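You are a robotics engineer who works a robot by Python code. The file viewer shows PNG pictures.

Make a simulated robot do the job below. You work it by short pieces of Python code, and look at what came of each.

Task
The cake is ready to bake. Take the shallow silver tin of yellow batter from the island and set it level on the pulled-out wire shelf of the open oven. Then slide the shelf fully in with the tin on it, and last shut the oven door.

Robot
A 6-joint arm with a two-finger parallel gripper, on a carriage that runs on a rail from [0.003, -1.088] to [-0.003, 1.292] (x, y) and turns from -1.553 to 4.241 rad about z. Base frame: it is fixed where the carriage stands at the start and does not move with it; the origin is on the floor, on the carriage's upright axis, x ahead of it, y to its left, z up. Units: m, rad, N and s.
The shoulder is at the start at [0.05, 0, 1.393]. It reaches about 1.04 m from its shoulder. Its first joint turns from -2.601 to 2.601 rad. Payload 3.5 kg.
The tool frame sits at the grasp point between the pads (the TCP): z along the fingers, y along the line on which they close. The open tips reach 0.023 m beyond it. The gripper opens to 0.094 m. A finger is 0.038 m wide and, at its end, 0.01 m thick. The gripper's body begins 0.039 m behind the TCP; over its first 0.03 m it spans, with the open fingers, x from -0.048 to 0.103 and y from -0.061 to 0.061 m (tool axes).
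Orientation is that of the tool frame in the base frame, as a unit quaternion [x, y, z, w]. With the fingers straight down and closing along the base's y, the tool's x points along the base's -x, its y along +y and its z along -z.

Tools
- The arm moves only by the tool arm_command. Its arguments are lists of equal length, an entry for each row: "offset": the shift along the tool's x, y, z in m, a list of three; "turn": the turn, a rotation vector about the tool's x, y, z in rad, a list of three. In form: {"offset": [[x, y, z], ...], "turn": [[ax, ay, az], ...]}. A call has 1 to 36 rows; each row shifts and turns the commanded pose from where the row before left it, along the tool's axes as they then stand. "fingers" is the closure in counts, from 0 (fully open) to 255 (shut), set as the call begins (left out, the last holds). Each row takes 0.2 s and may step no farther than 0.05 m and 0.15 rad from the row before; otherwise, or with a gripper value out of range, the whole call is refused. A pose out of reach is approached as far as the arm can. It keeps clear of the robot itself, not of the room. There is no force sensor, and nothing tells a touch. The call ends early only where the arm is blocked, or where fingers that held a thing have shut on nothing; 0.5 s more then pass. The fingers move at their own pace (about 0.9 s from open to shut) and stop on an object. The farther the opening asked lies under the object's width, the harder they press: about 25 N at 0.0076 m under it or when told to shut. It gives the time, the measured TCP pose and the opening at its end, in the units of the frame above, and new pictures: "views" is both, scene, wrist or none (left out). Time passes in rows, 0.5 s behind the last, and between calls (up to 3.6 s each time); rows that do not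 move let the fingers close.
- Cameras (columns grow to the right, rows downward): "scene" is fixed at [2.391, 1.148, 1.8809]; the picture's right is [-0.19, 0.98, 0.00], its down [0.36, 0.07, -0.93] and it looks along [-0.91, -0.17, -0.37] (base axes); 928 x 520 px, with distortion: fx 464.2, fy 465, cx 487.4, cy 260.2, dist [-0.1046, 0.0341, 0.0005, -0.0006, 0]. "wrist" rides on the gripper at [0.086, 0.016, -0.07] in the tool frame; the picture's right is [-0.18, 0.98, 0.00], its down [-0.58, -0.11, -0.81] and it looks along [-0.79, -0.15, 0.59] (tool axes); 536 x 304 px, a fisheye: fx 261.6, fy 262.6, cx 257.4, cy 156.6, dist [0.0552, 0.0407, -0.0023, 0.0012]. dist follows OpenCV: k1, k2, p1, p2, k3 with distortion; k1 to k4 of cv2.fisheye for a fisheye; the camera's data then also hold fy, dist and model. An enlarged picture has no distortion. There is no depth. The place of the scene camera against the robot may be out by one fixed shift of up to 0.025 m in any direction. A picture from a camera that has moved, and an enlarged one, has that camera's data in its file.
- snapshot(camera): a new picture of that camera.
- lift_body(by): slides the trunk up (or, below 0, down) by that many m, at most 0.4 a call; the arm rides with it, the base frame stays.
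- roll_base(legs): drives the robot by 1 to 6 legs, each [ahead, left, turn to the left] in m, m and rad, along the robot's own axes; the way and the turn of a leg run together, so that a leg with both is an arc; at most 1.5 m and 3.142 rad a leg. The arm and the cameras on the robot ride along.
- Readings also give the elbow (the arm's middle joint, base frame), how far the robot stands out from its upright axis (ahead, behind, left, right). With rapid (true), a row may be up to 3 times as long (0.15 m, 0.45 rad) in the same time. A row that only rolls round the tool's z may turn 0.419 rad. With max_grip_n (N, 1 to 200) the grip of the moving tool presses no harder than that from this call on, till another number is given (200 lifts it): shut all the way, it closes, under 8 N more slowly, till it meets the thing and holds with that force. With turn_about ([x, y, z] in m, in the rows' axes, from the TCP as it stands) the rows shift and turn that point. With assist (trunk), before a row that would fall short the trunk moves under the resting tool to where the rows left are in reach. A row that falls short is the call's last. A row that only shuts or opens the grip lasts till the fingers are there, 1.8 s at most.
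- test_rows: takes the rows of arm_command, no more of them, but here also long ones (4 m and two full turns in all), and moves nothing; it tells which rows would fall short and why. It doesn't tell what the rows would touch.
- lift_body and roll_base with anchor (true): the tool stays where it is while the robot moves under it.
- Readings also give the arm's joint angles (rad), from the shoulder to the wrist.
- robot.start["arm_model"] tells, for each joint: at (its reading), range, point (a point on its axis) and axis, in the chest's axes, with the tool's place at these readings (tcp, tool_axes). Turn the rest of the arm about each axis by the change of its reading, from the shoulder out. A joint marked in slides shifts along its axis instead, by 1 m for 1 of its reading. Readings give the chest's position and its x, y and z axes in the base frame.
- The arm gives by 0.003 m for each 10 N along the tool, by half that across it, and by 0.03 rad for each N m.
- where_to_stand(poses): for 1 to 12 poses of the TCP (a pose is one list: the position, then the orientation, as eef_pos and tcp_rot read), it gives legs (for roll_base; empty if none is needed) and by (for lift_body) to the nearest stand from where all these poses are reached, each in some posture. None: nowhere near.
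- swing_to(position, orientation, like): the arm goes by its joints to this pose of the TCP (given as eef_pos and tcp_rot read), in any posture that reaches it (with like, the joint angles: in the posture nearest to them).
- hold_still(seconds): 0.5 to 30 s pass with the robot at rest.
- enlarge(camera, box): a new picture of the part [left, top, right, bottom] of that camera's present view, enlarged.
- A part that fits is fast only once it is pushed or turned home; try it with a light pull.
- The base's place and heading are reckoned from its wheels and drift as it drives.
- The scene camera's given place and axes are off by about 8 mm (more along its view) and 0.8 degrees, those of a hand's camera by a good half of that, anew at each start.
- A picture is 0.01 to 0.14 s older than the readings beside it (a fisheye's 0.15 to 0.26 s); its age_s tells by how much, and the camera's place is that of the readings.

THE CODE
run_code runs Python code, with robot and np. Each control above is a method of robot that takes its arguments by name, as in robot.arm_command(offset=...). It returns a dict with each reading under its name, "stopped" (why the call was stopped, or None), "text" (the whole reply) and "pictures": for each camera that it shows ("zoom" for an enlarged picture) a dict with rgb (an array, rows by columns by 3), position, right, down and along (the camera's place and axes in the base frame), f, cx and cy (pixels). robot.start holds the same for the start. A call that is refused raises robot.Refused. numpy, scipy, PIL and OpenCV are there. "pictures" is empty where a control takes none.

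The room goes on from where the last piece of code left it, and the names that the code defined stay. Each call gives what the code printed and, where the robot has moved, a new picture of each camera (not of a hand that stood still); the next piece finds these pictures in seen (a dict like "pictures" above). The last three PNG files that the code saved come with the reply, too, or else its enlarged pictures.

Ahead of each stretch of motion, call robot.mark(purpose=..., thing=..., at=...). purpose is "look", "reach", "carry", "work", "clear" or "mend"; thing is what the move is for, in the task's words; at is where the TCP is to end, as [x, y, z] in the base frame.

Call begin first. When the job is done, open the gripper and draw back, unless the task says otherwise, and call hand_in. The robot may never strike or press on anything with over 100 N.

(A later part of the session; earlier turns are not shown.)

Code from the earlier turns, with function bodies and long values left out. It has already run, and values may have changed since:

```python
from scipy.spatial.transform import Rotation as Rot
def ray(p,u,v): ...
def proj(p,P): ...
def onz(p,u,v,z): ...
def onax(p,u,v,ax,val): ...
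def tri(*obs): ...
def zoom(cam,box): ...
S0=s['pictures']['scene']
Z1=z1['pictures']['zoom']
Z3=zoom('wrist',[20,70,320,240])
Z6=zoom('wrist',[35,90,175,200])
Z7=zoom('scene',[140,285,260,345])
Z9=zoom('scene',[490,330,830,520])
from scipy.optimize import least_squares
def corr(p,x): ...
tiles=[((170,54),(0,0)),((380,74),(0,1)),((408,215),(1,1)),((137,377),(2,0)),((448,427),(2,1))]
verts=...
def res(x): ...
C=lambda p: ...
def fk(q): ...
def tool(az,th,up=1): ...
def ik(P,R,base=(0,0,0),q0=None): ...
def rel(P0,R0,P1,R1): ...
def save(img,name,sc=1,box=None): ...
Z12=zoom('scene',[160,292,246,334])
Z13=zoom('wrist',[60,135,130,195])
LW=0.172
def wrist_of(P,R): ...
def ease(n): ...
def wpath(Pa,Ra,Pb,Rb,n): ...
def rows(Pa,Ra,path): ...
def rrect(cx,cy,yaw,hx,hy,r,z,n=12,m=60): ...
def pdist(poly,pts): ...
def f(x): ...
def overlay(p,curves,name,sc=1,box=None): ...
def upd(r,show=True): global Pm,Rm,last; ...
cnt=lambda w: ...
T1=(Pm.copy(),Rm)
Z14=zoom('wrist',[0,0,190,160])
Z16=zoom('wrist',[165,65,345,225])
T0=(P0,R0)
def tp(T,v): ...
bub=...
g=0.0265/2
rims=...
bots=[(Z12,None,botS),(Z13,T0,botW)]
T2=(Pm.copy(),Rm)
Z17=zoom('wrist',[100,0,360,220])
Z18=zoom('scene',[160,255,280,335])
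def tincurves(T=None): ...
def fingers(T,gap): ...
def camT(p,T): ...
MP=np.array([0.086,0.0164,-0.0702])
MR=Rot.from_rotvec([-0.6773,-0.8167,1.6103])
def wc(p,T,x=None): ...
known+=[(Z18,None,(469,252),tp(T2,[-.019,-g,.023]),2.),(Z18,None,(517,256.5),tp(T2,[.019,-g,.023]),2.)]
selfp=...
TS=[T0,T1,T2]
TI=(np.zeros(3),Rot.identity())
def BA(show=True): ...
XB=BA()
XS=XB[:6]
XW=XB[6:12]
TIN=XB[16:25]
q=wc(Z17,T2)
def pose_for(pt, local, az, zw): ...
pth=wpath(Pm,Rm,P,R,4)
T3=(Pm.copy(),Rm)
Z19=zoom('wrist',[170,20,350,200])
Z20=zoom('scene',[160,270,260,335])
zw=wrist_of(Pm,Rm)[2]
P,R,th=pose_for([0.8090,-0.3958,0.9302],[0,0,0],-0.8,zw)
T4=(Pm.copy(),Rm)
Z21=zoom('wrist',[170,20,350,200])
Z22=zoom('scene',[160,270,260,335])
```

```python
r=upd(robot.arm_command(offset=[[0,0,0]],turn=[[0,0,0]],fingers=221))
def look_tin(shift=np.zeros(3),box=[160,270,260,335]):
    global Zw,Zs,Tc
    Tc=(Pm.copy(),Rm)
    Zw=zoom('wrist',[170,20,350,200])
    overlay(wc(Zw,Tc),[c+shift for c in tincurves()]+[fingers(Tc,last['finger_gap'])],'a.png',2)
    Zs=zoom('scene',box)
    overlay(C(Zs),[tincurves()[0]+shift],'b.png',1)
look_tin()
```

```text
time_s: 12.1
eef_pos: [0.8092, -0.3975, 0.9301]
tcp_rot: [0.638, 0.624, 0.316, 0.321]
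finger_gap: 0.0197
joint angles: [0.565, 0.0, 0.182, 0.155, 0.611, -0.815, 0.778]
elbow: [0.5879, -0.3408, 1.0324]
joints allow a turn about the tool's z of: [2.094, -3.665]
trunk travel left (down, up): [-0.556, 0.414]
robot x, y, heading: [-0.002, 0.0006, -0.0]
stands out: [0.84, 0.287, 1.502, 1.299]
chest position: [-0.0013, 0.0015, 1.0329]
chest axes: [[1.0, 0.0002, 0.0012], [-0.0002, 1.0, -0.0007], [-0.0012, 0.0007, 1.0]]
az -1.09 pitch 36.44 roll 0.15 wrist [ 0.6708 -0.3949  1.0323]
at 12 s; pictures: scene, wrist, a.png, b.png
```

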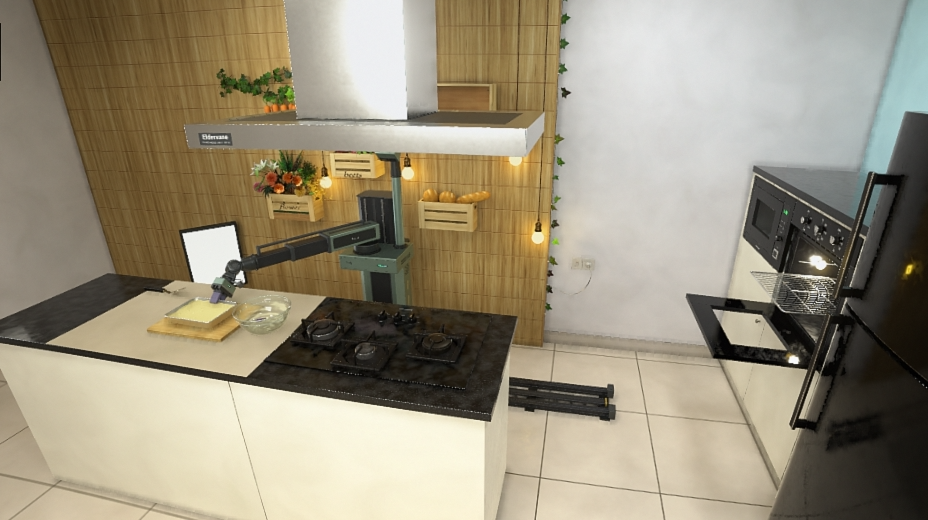

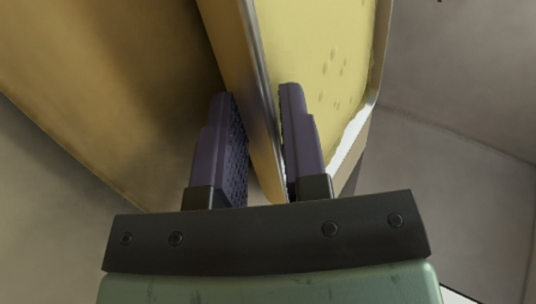

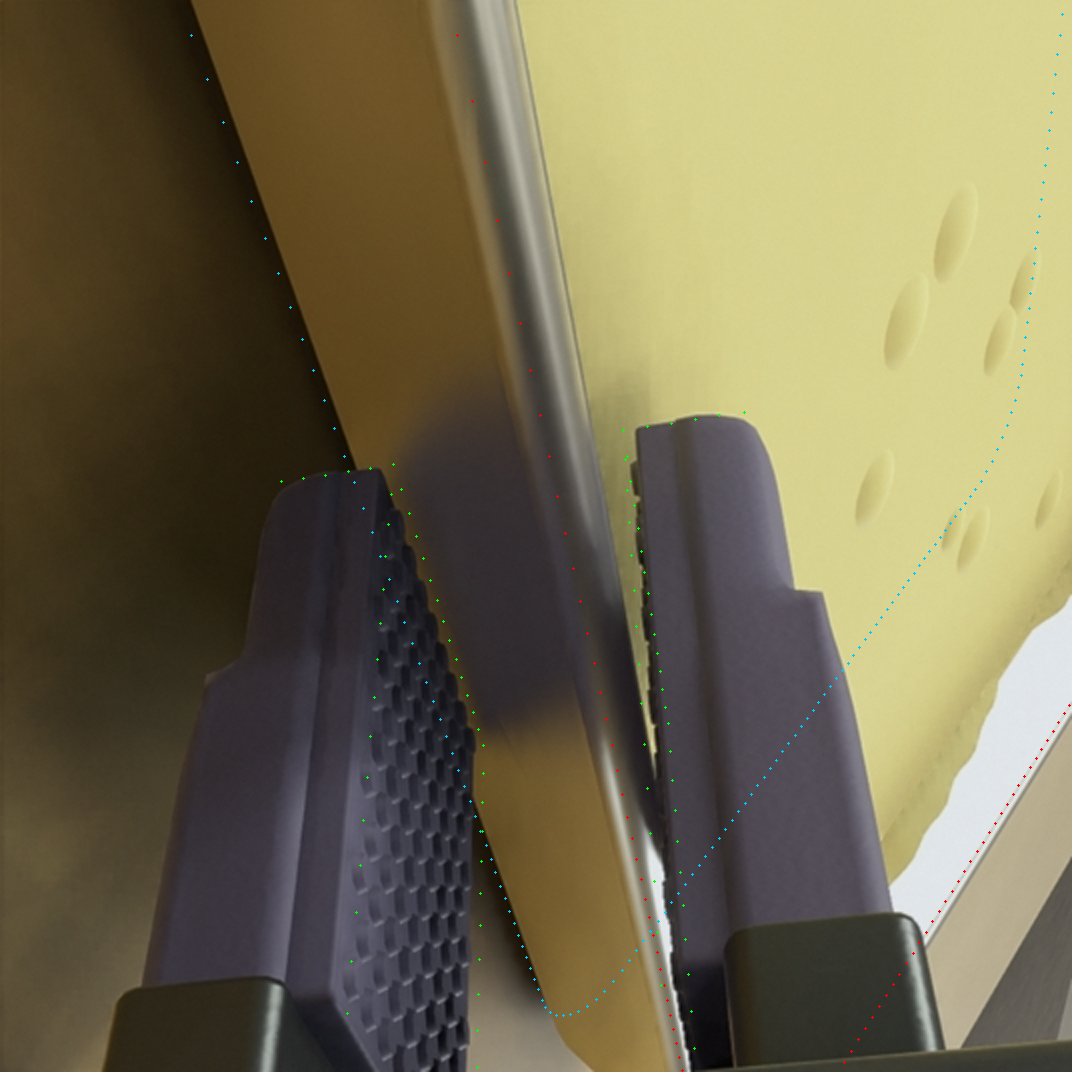

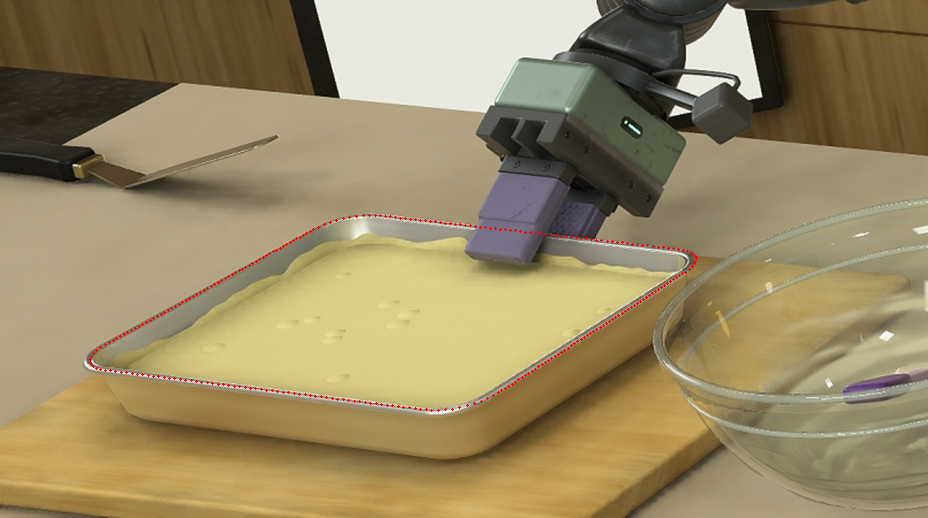

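```python
Tg=(Pm.copy(),Rm);Zwg=Zw;Zsg=Zs
robot.mark(purpose='carry',thing='shallow silver tin of yellow batter',at=[0.28,2.12,1.015])
r=upd(robot.lift_body(by=0.015))
look_tin(Pm-Tg[0])
```

```text
time_s: 13.3
eef_pos: [0.812, -0.3966, 0.945]
tcp_rot: [0.639, 0.624, 0.316, 0.321]
finger_gap: 0.0104
joint angles: [0.564, 0.0, 0.182, 0.155, 0.613, -0.812, 0.778]
elbow: [0.5891, -0.3414, 1.0468]
trunk travel left (down, up): [-0.572, 0.398]
robot x, y, heading: [-0.002, 0.0006, -0.0]
stands out: [0.839, 0.287, 1.502, 1.299]
chest position: [0.0001, -0.0, 1.0462]
chest axes: [[1.0, 0.0, 0.0001], [0.0, 1.0, 0.0], [-0.0001, 0.0, 1.0]]
stopped: the held thing left the tool; the commanded pose is now the measured one
az -1.13 pitch 36.47 roll 0.19 wrist [ 0.6737 -0.3939  1.0472]
at 13 s; pictures: scene, wrist, a.png, b.png
```

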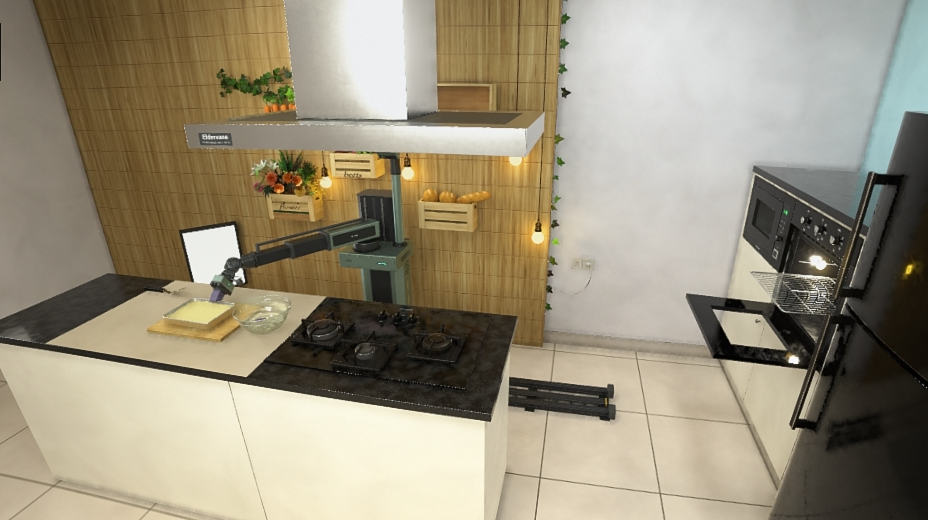

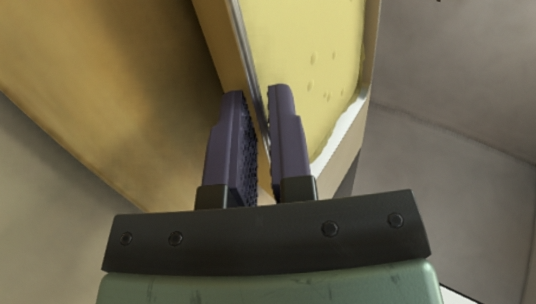

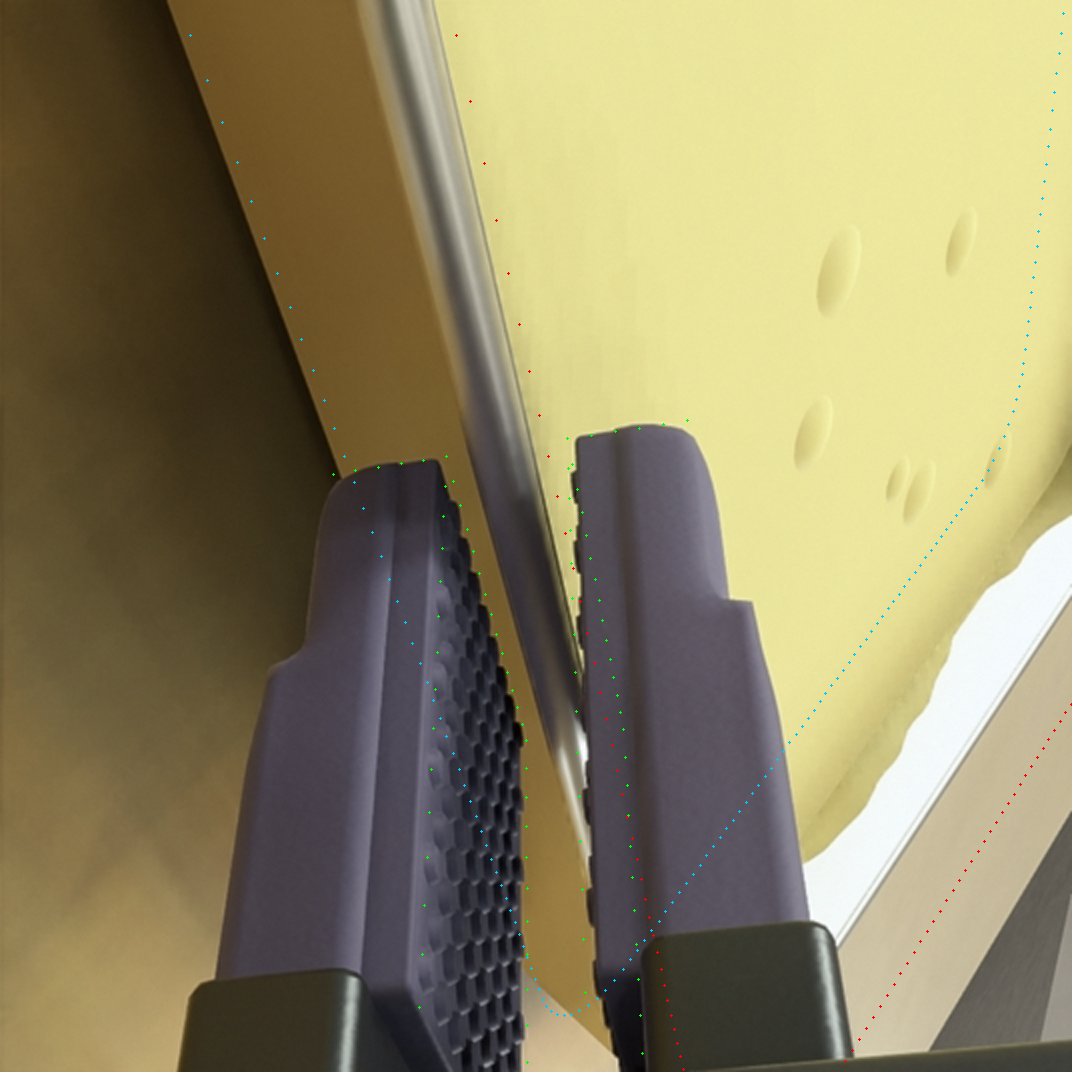

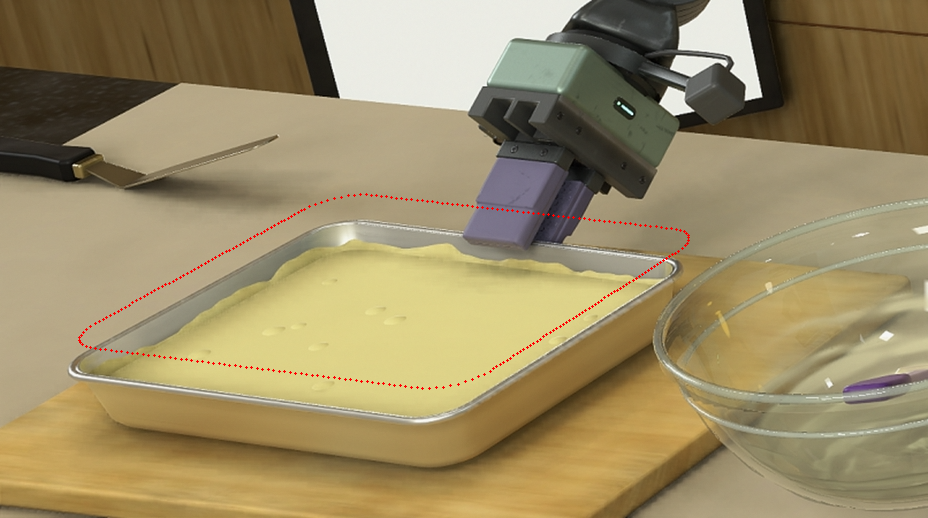

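```python
T5=(Pm.copy(),Rm)
Z23=zoom('wrist',[0,0,230,220])
Z24=zoom('scene',[190,315,250,348])
Z25=zoom('scene',[140,310,200,343])
save(Z23['rgb'],'a.png',2);save(Z24['rgb'],'b.png');save(Z25['rgb'],'c.png')
print('mat corner',tri((wc(Z16,T1),246,186),(C(Z1),234,65)))
print('mat corner',tri((wc(Z3,T0),437,2),(C(S0),325,296)))
print('board corner top',tri((wc(Z14,T1),324,451),(wc(Z6,T0),71,227)))
print('board corner top far',tri((wc(Z14,T1),518,281),(C(Z7),54,361)))
```

```text
mat corner (array([ 0.9243, -0.5218,  1.1125]), [0.05569720490623641, 0.055697204906235954])
mat corner (array([0.5763, 0.0228, 0.8808]), [0.0032487654777706015, 0.003248765477770605])
board corner top (array([ 0.7639, -0.5705,  0.8964]), [0.0010409482100825931, 0.0010409482100828635])
board corner top far (array([ 1.0582, -0.5663,  0.8971]), [0.00198531726289871, 0.0019853172628985136])
at 13 s; pictures: a.png, b.png, c.png
```

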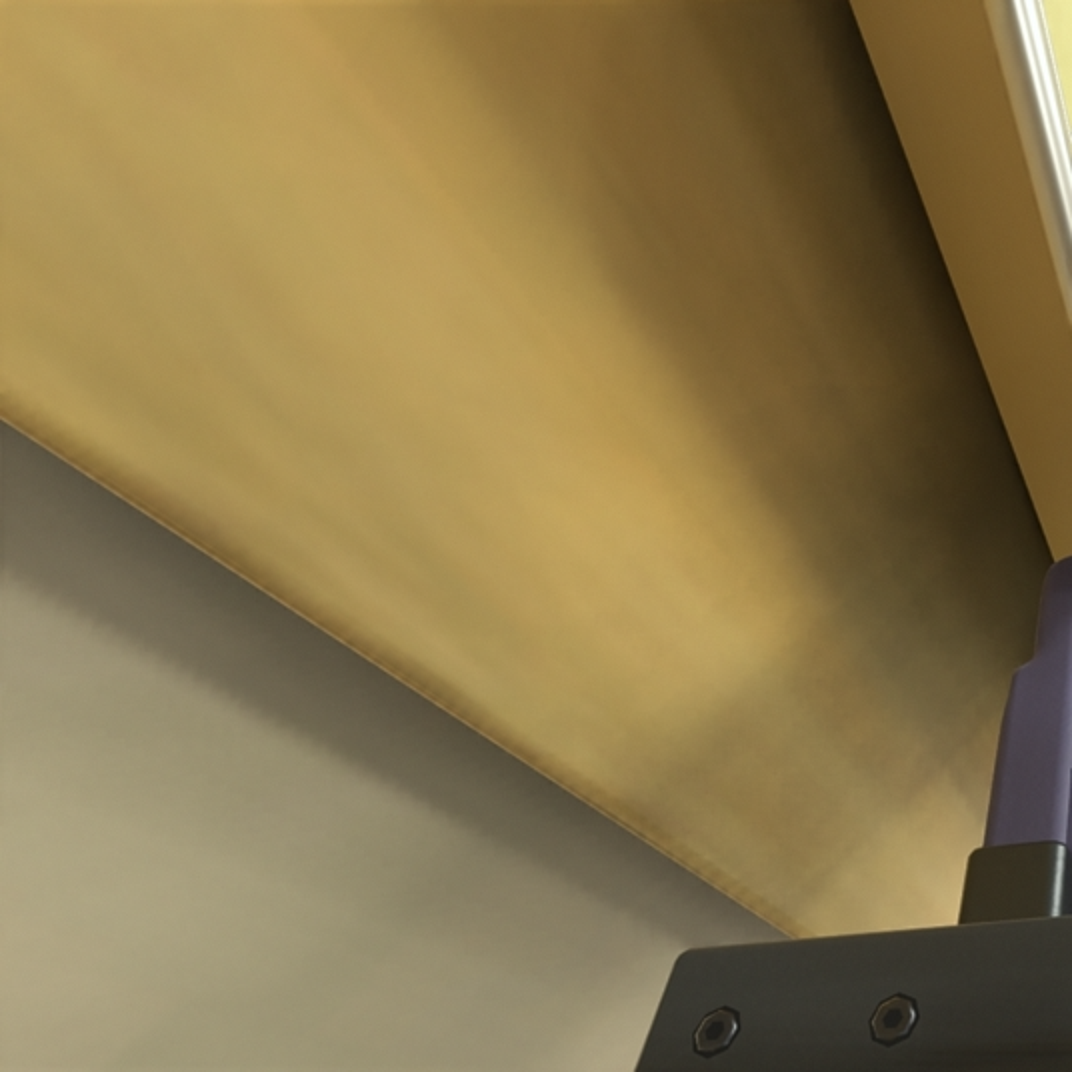

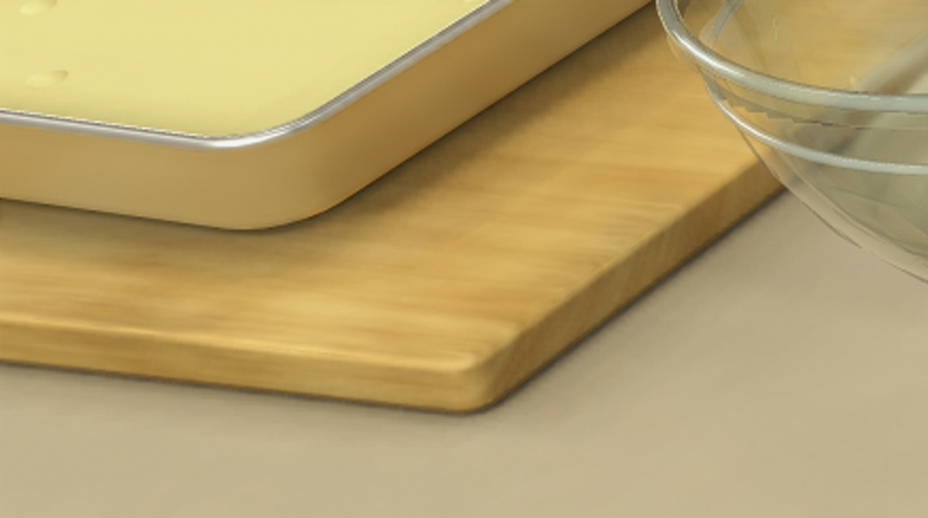

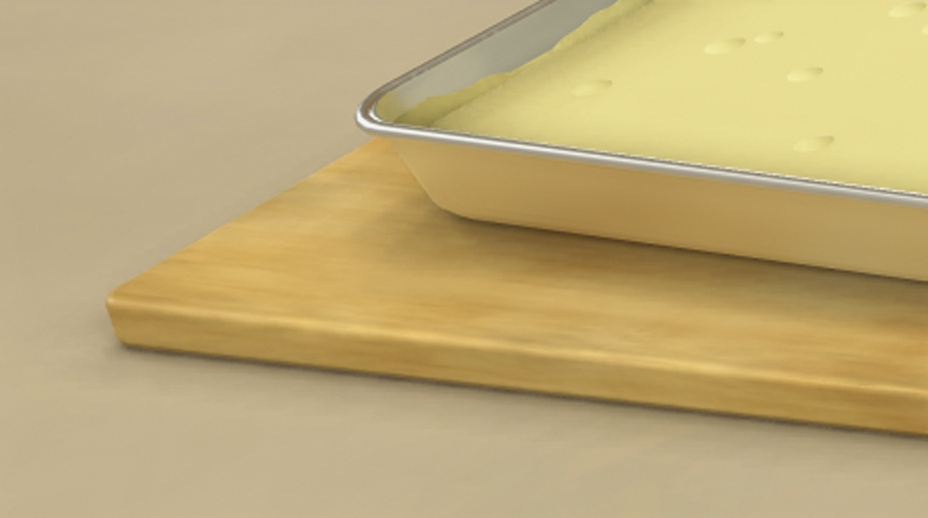

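```python
a=onz(C(Z25),106,298,0.897);print(a,onax(C(Z25),120,348,0,a[0]))
a=onz(C(Z24),300,349,0.897);print(a,onax(C(Z24),310,396,0,a[0]))
q=wc(Z23,T5);print('edge',[onz(q,u,v,0.896) for u,v in[(0,208.5),(200,340),(398,468)]],q['position'])
q=wc(Z14,T1);print('edge',[onz(q,u,v,0.893) for u,v in[(0,203),(160,328),(310,446)]])
q=wc(Z6,T0);print('edge bottom',[onax(q,u,v,0,x) for u,v,x in[(85,209,0.7635),(290,172,0.755),(490,138,0.750)]])
def fit_tin(obs,x0,free=(0,1,2),show=True):
    # x: cx,cy,yaw,z,rotx,roty ; obs: (camera, 'rim'/'bot', points)
    x0=np.array(x0,float);free=list(free)
    def f(v):
        x=x0.copy();x[free]=v;cv=tinat(x,12);r=[]
        for q,k,pts in obs:
            c=cv[0 if k=='rim' else 1];ok=(c-q['position'])@q['along']>0.02
            r+=list(pdist(proj(q,c[ok]),pts))
        return np.array(r)
    o=least_squares(f,x0[free],x_scale=0.01,loss='soft_l1');x=x0.copy();x[free]=o.x
    if show: print('tin',x,'res',np.round(o.fun,1))
    return x
def tinat(x,m=60):
    _,_,_,hx,hy,r,z,a,zb=TIN;R=Rot.from_rotvec([0,0,x[2]])*Rot.from_rotvec([x[4],x[5],0])
    return [R.apply(c)+[x[0],x[1],x[3]] for c in (rrect(0,0,0,hx,hy,r,0,m=m),rrect(0,0,0,hx-a,hy-a,r-a*.5,zb-z,m=m))]
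X5=fit_tin([(C(Zs),'rim',[(400,226),(620,253),(680,268),(560,345),(430,421),(300,406),(150,387),(72,370),(200,293),(320,227)]),(wc(Zw,Tc),'rim',[(199,2),(222,100),(247,200)]),(wc(Zw,Tc),'bot',[(84,2),(120,100),(157,200)])],[.92,-.397,-.01,TIN[6],0,0])
overlay(C(Zs),tinat(X5),'a.png');save(Z6['rgb'],'b.png',2)
```

```text
[ 1.0604 -0.5612  0.897 ] [ 1.0604 -0.562   0.8798]
[ 1.0576 -0.2417  0.897 ] [ 1.0576 -0.2425  0.8816]
edge [array([ 0.7552, -0.3179,  0.896 ]), array([ 0.7557, -0.3482,  0.896 ]), array([ 0.7575, -0.4196,  0.896 ])] [ 0.7645 -0.3026  1.0004]
edge [array([ 0.7569, -0.3379,  0.893 ]), array([ 0.7585, -0.423 ,  0.893 ]), array([ 0.7606, -0.5589,  0.893 ])]
edge bottom [array([ 0.7635, -0.5721,  0.8761]), array([ 0.755 , -0.3749,  0.8803]), array([ 0.75  , -0.207 ,  0.8833])]
tin [ 0.9215 -0.3973 -0.042   0.9337  0.      0.    ] res [ 0.7  2.4  0.9 -6.  -0.6 -2.7 -0.1 -0.4 -1.   2.4 -0.5 -1.2 -3.4  3.9
  1.8 -0.7]
at 13 s; pictures: a.png, b.png
```

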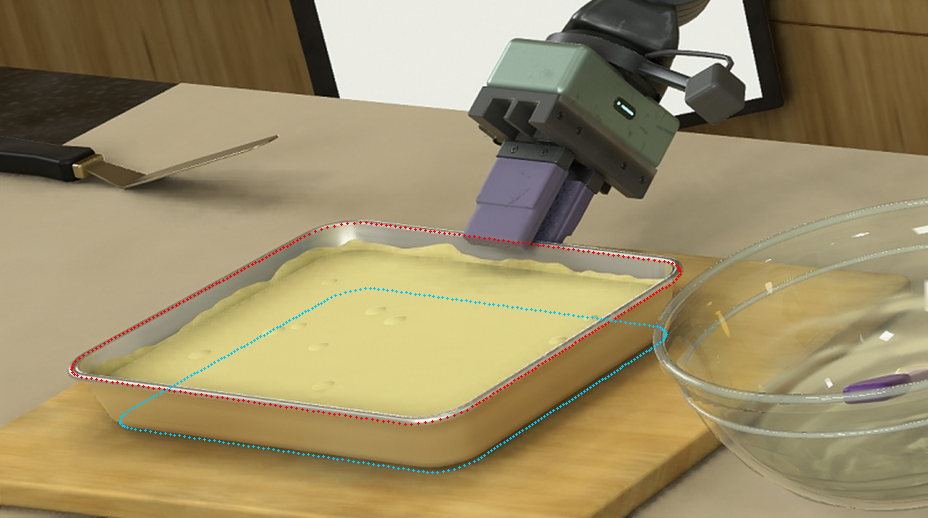

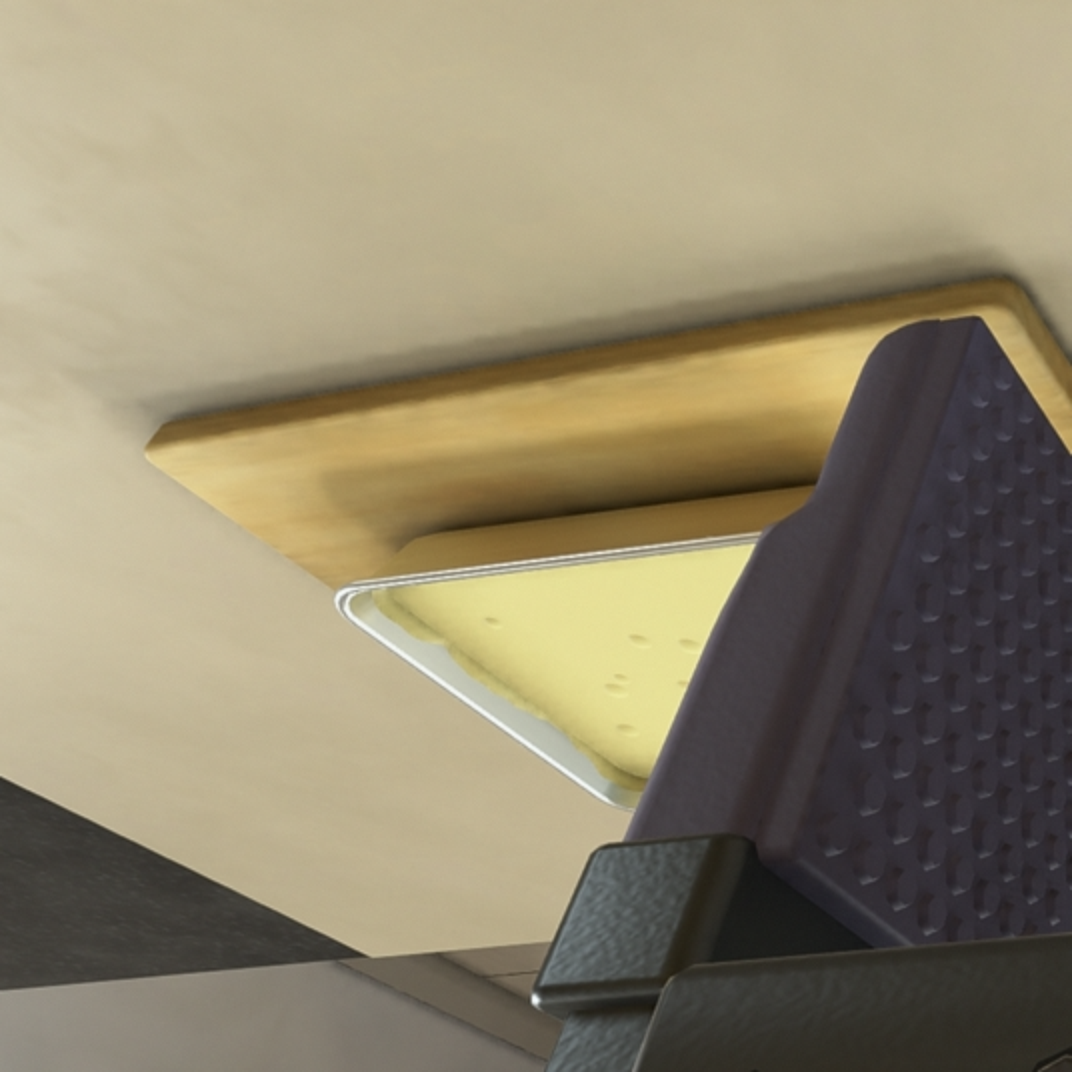

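```python
robot.mark(purpose='mend',thing='shallow silver tin of yellow batter',at=[0.8245,-0.394,0.9443])
r=upd(robot.arm_command(**rows(Pm,Rm,[(Pm,Rm),(Pm-[0.002,0,0],Rm),(Pm-[0.008,0,0],Rm)]),fingers=cnt(0.024),views='none'),False)
thP=73.5
zw_t=0.9225+(LW+0.023)*np.sin(np.radians(thP))
r=upd(robot.lift_body(by=round(zw_t-0.5*(wrist_of(Pm,Rm)[2]+last['chest position'][2]),4)))
zw=wrist_of(Pm,Rm)[2]
def pitch_of(R): return np.degrees(-np.arcsin(R.apply([0,0,1])[2]))
def az_of(R):
    x=R.apply([1,0,0]);return np.degrees(np.arctan2(-x[0],x[1]))
def tip_pose(xy,az,th,zw,local=(0,0,0.023)):
    R=tool(az,th);d=R.apply(local);P=np.array([xy[0]-d[0],xy[1]-d[1],zw+LW*R.apply([0,0,1])[2]]);return P,R
tip0=tp((Pm,Rm),[0,0,.023]);th0=pitch_of(Rm);az0=az_of(Rm)
pth=[]
for u in ease(9):
    pth.append(tip_pose(tip0[:2]+(np.array([0.8308,-0.394])-tip0[:2])*u,az0+(-2.0-az0)*u,th0+(thP-th0)*u,zw))
r=upd(robot.arm_command(**rows(Pm,Rm,pth)))
print('tip',tp((Pm,Rm),[0,0,.023]))
def look_tin(X,box=[160,260,270,335],wbox=[170,20,350,200]):
    global Zw,Zs,Tc
    Tc=(Pm.copy(),Rm)
    Zw=zoom('wrist',wbox)
    overlay(wc(Zw,Tc),tinat(X)+[fingers(Tc,last['finger_gap'])],'a.png',2)
    Zs=zoom('scene',box)
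    overlay(C(Zs),tinat(X)[:1],'b.png',1)
look_tin(X5)
```

```text
time_s: 15.8
eef_pos: [0.8036, -0.3971, 1.0063]
tcp_rot: [0.639, 0.624, 0.316, 0.321]
finger_gap: 0.0239
joint angles: [0.571, 0.0, 0.178, 0.154, 0.618, -0.817, 0.773]
elbow: [0.5804, -0.3419, 1.113]
trunk travel left (down, up): [-0.635, 0.335]
robot x, y, heading: [-0.002, 0.0006, -0.0]
stands out: [0.835, 0.287, 1.502, 1.299]
chest position: [-0.0002, -0.0011, 1.1089]
chest axes: [[1.0, 0.0, 0.0], [0.0, 1.0, 0.0], [0.0, 0.0, 1.0]]
az -1.13 pitch 36.47 roll 0.19 wrist [ 0.6653 -0.3944  1.1085]
time_s: 18.0
eef_pos: [0.8235, -0.3945, 0.9435]
tcp_rot: [0.71, 0.689, 0.099, 0.104]
finger_gap: 0.0239
joint angles: [0.496, 0.0, 0.223, 0.201, 0.131, -1.312, 1.089]
elbow: [0.6839, -0.347, 1.111]
joints allow a turn about the tool's z of: [1.92, -4.014]
trunk travel left (down, up): [-0.635, 0.335]
robot x, y, heading: [-0.002, 0.0006, -0.0]
stands out: [0.86, 0.287, 1.502, 1.299]
chest position: [-0.0002, -0.0011, 1.1089]
chest axes: [[1.0, 0.0, 0.0001], [0.0, 1.0, 0.0], [-0.0001, 0.0, 1.0]]
az -2.27 pitch 73.48 roll -0.16 wrist [ 0.7746 -0.3926  1.1084]
tip [ 0.83   -0.3948  0.9214]
at 18 s; pictures: scene, wrist, a.png, b.png
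```

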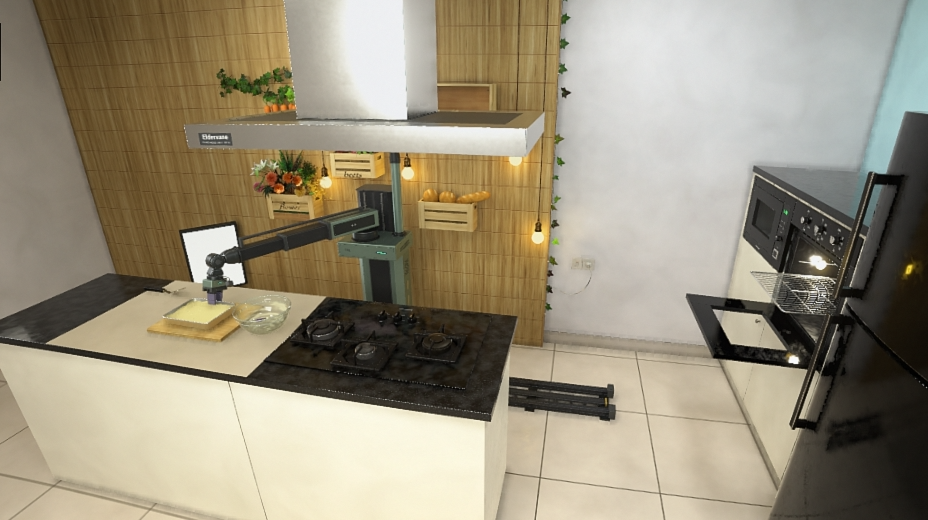

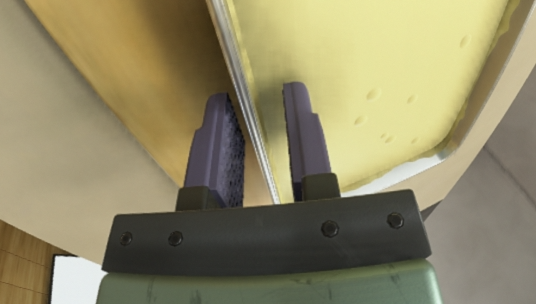

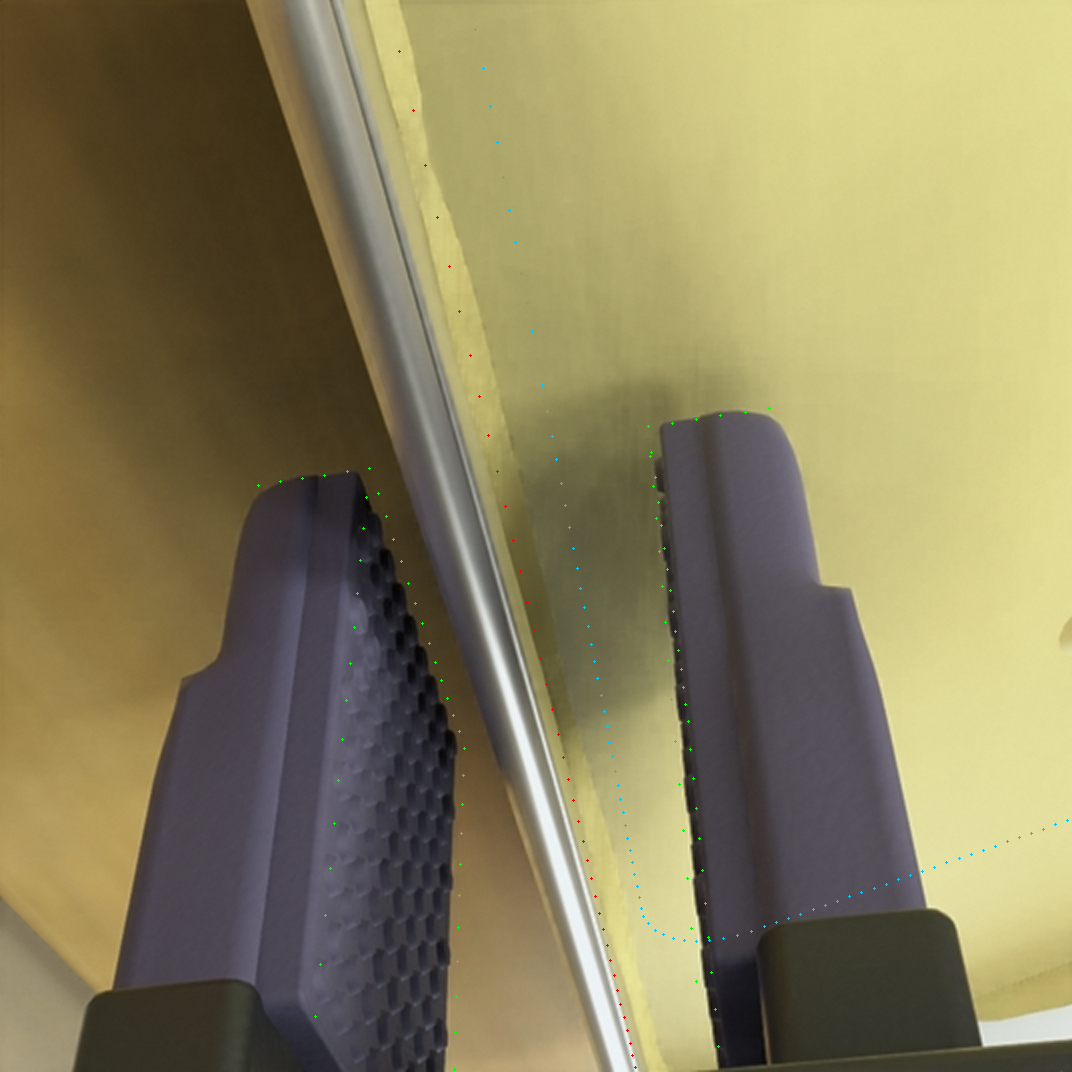

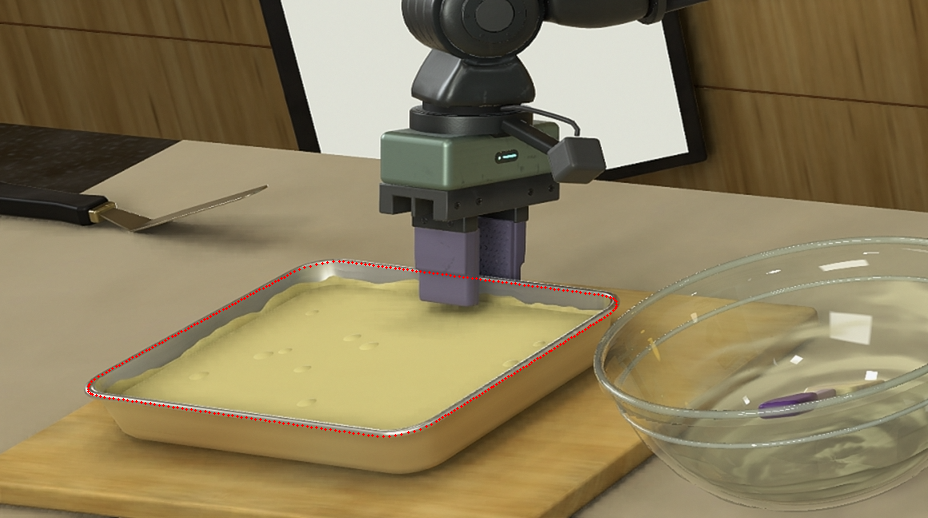

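```python
q=wc(Zw,Tc)
X6=fit_tin([(q,'rim',[(148,2),(210,200),(270,400),(307,530)])],X5,free=(0,2))
rimx=X6[0]-TIN[3];print('rim x',rimx)
zw=wrist_of(Pm,Rm)[2]
P,R=tip_pose([rimx+0.0038,-0.395],np.degrees(X6[2]),73.5,zw)
print(P-Pm)
r=upd(robot.arm_command(**rows(Pm,Rm,[(P,R)]*4),fingers=255))
look_tin(X6)
```

```text
tin [ 0.918  -0.3973 -0.0207  0.9337  0.      0.    ] res [ 0.9 -1.3 -0.9  1.3]
rim x 0.8233664153669643
[-0.0029 -0.0004 -0.    ]
time_s: 18.9
eef_pos: [0.8209, -0.3936, 0.9442]
tcp_rot: [0.709, 0.691, 0.1, 0.1]
finger_gap: 0.0037
joint angles: [0.497, 0.0, 0.223, 0.201, 0.136, -1.323, 1.082]
elbow: [0.6876, -0.3496, 1.1116]
joints allow a turn about the tool's z of: [1.92, -4.014]
trunk travel left (down, up): [-0.635, 0.335]
robot x, y, heading: [-0.002, 0.0006, -0.0]
stands out: [0.857, 0.287, 1.502, 1.299]
chest position: [-0.0005, -0.0009, 1.109]
chest axes: [[1.0, 0.0001, 0.0004], [-0.0001, 1.0, -0.0002], [-0.0004, 0.0002, 1.0]]
az -0.74 pitch 73.74 roll 0.21 wrist [ 0.7727 -0.393   1.1093]
at 19 s; pictures: scene, wrist, a.png, b.png
```

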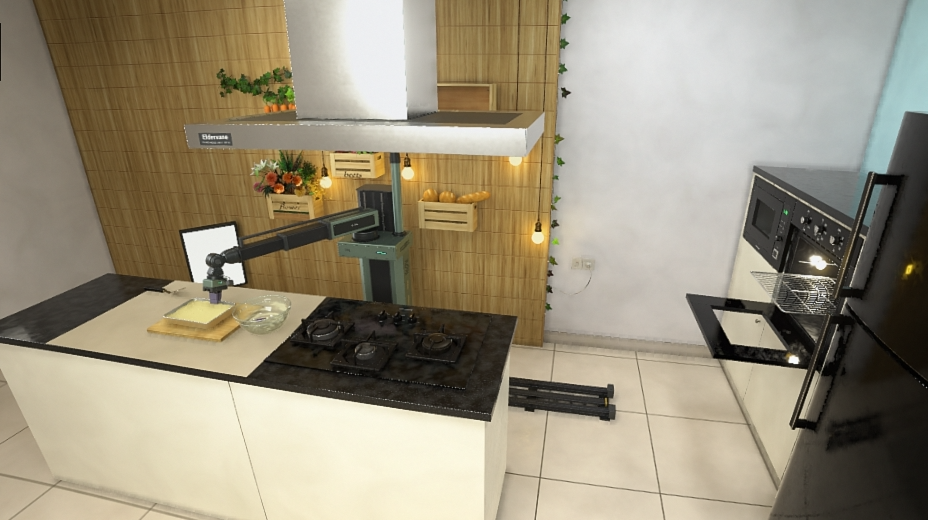

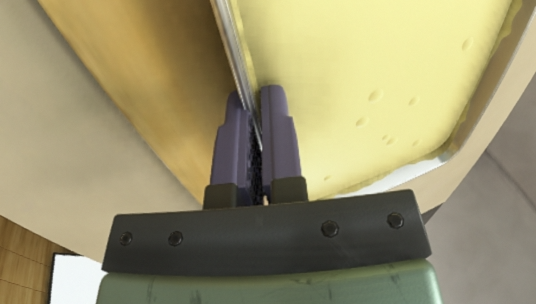

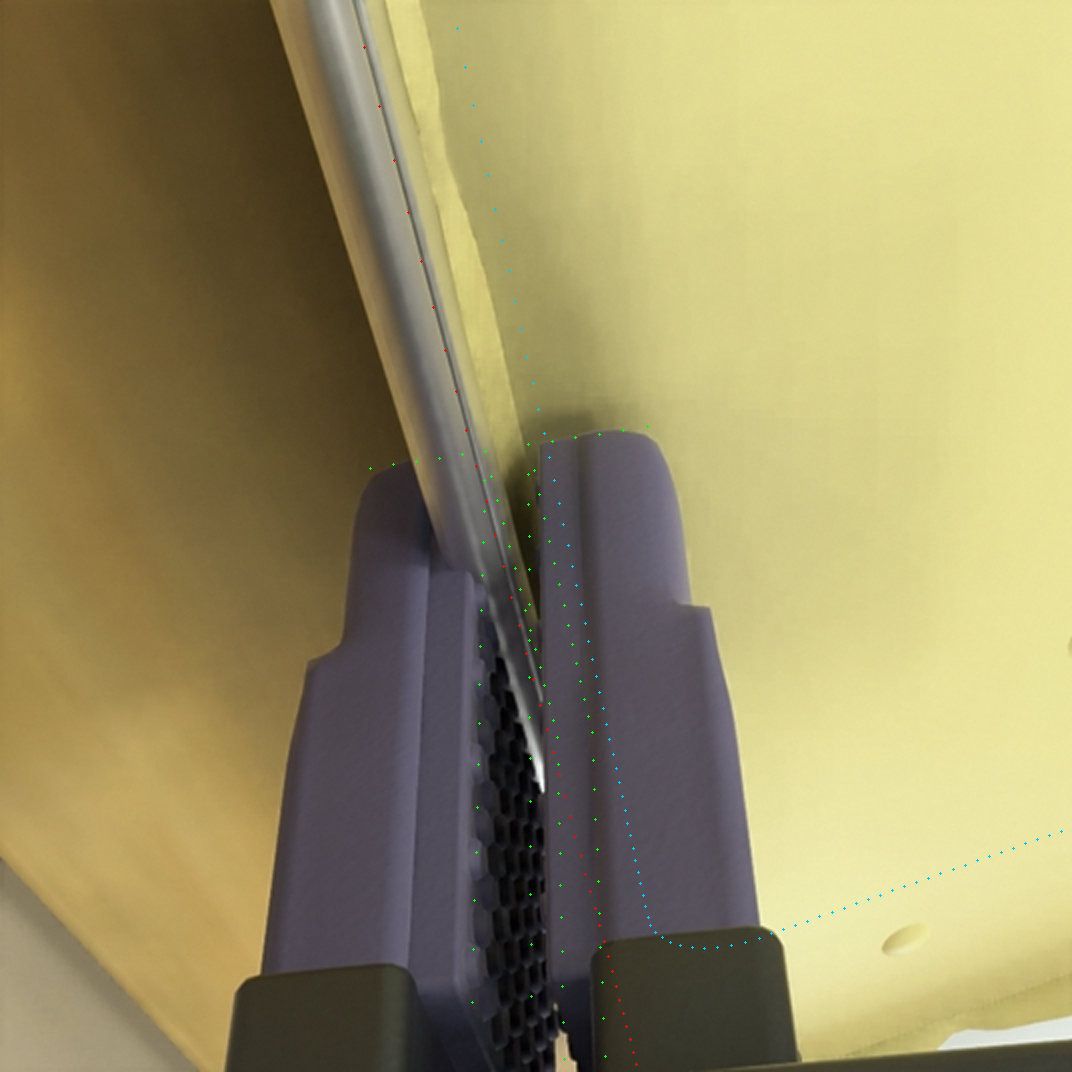

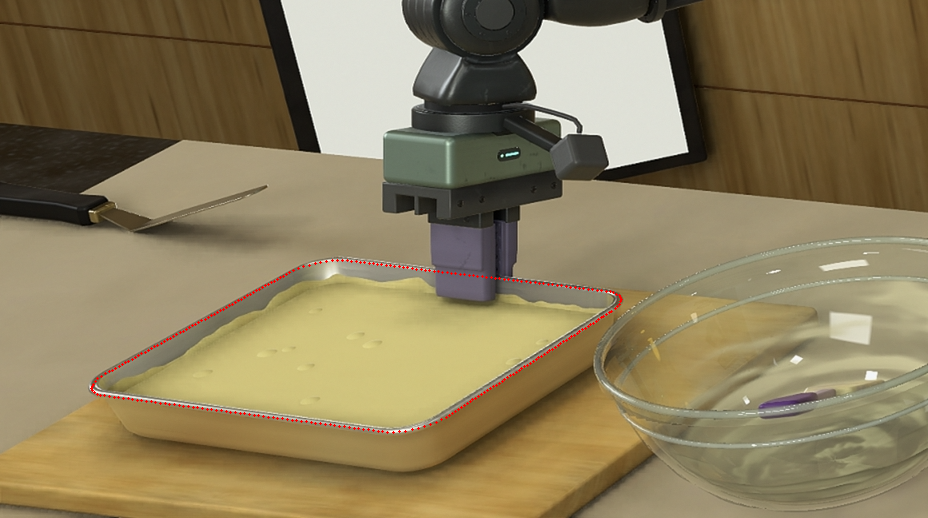

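```python
Tg=(Pm.copy(),Rm);Zwg=Zw;Zsg=Zs;Wg=zoom('wrist',[200,0,536,220])
r=upd(robot.lift_body(by=0.012))
X=X6.copy();X[3]+=0.012
look_tin(X)
Wh=zoom('wrist',[200,0,536,220])
save(np.hstack([Wg['rgb'],Wh['rgb']]),'c.png')
```

```text
time_s: 19.8
eef_pos: [0.8212, -0.3952, 0.9557]
tcp_rot: [0.71, 0.691, 0.098, 0.097]
finger_gap: 0.0045
joint angles: [0.497, 0.0, 0.223, 0.201, 0.133, -1.328, 1.082]
elbow: [0.6857, -0.3459, 1.1213]
trunk travel left (down, up): [-0.647, 0.323]
robot x, y, heading: [-0.002, 0.0006, -0.0]
stands out: [0.857, 0.287, 1.502, 1.299]
chest position: [-0.0002, -0.0005, 1.1213]
chest axes: [[1.0, -0.0001, -0.0004], [0.0001, 1.0, 0.0002], [0.0004, -0.0002, 1.0]]
az -0.48 pitch 74.15 roll 0.29 wrist [ 0.7742 -0.3948  1.1212]
at 20 s; pictures: scene, wrist, a.png, b.png, c.png
```

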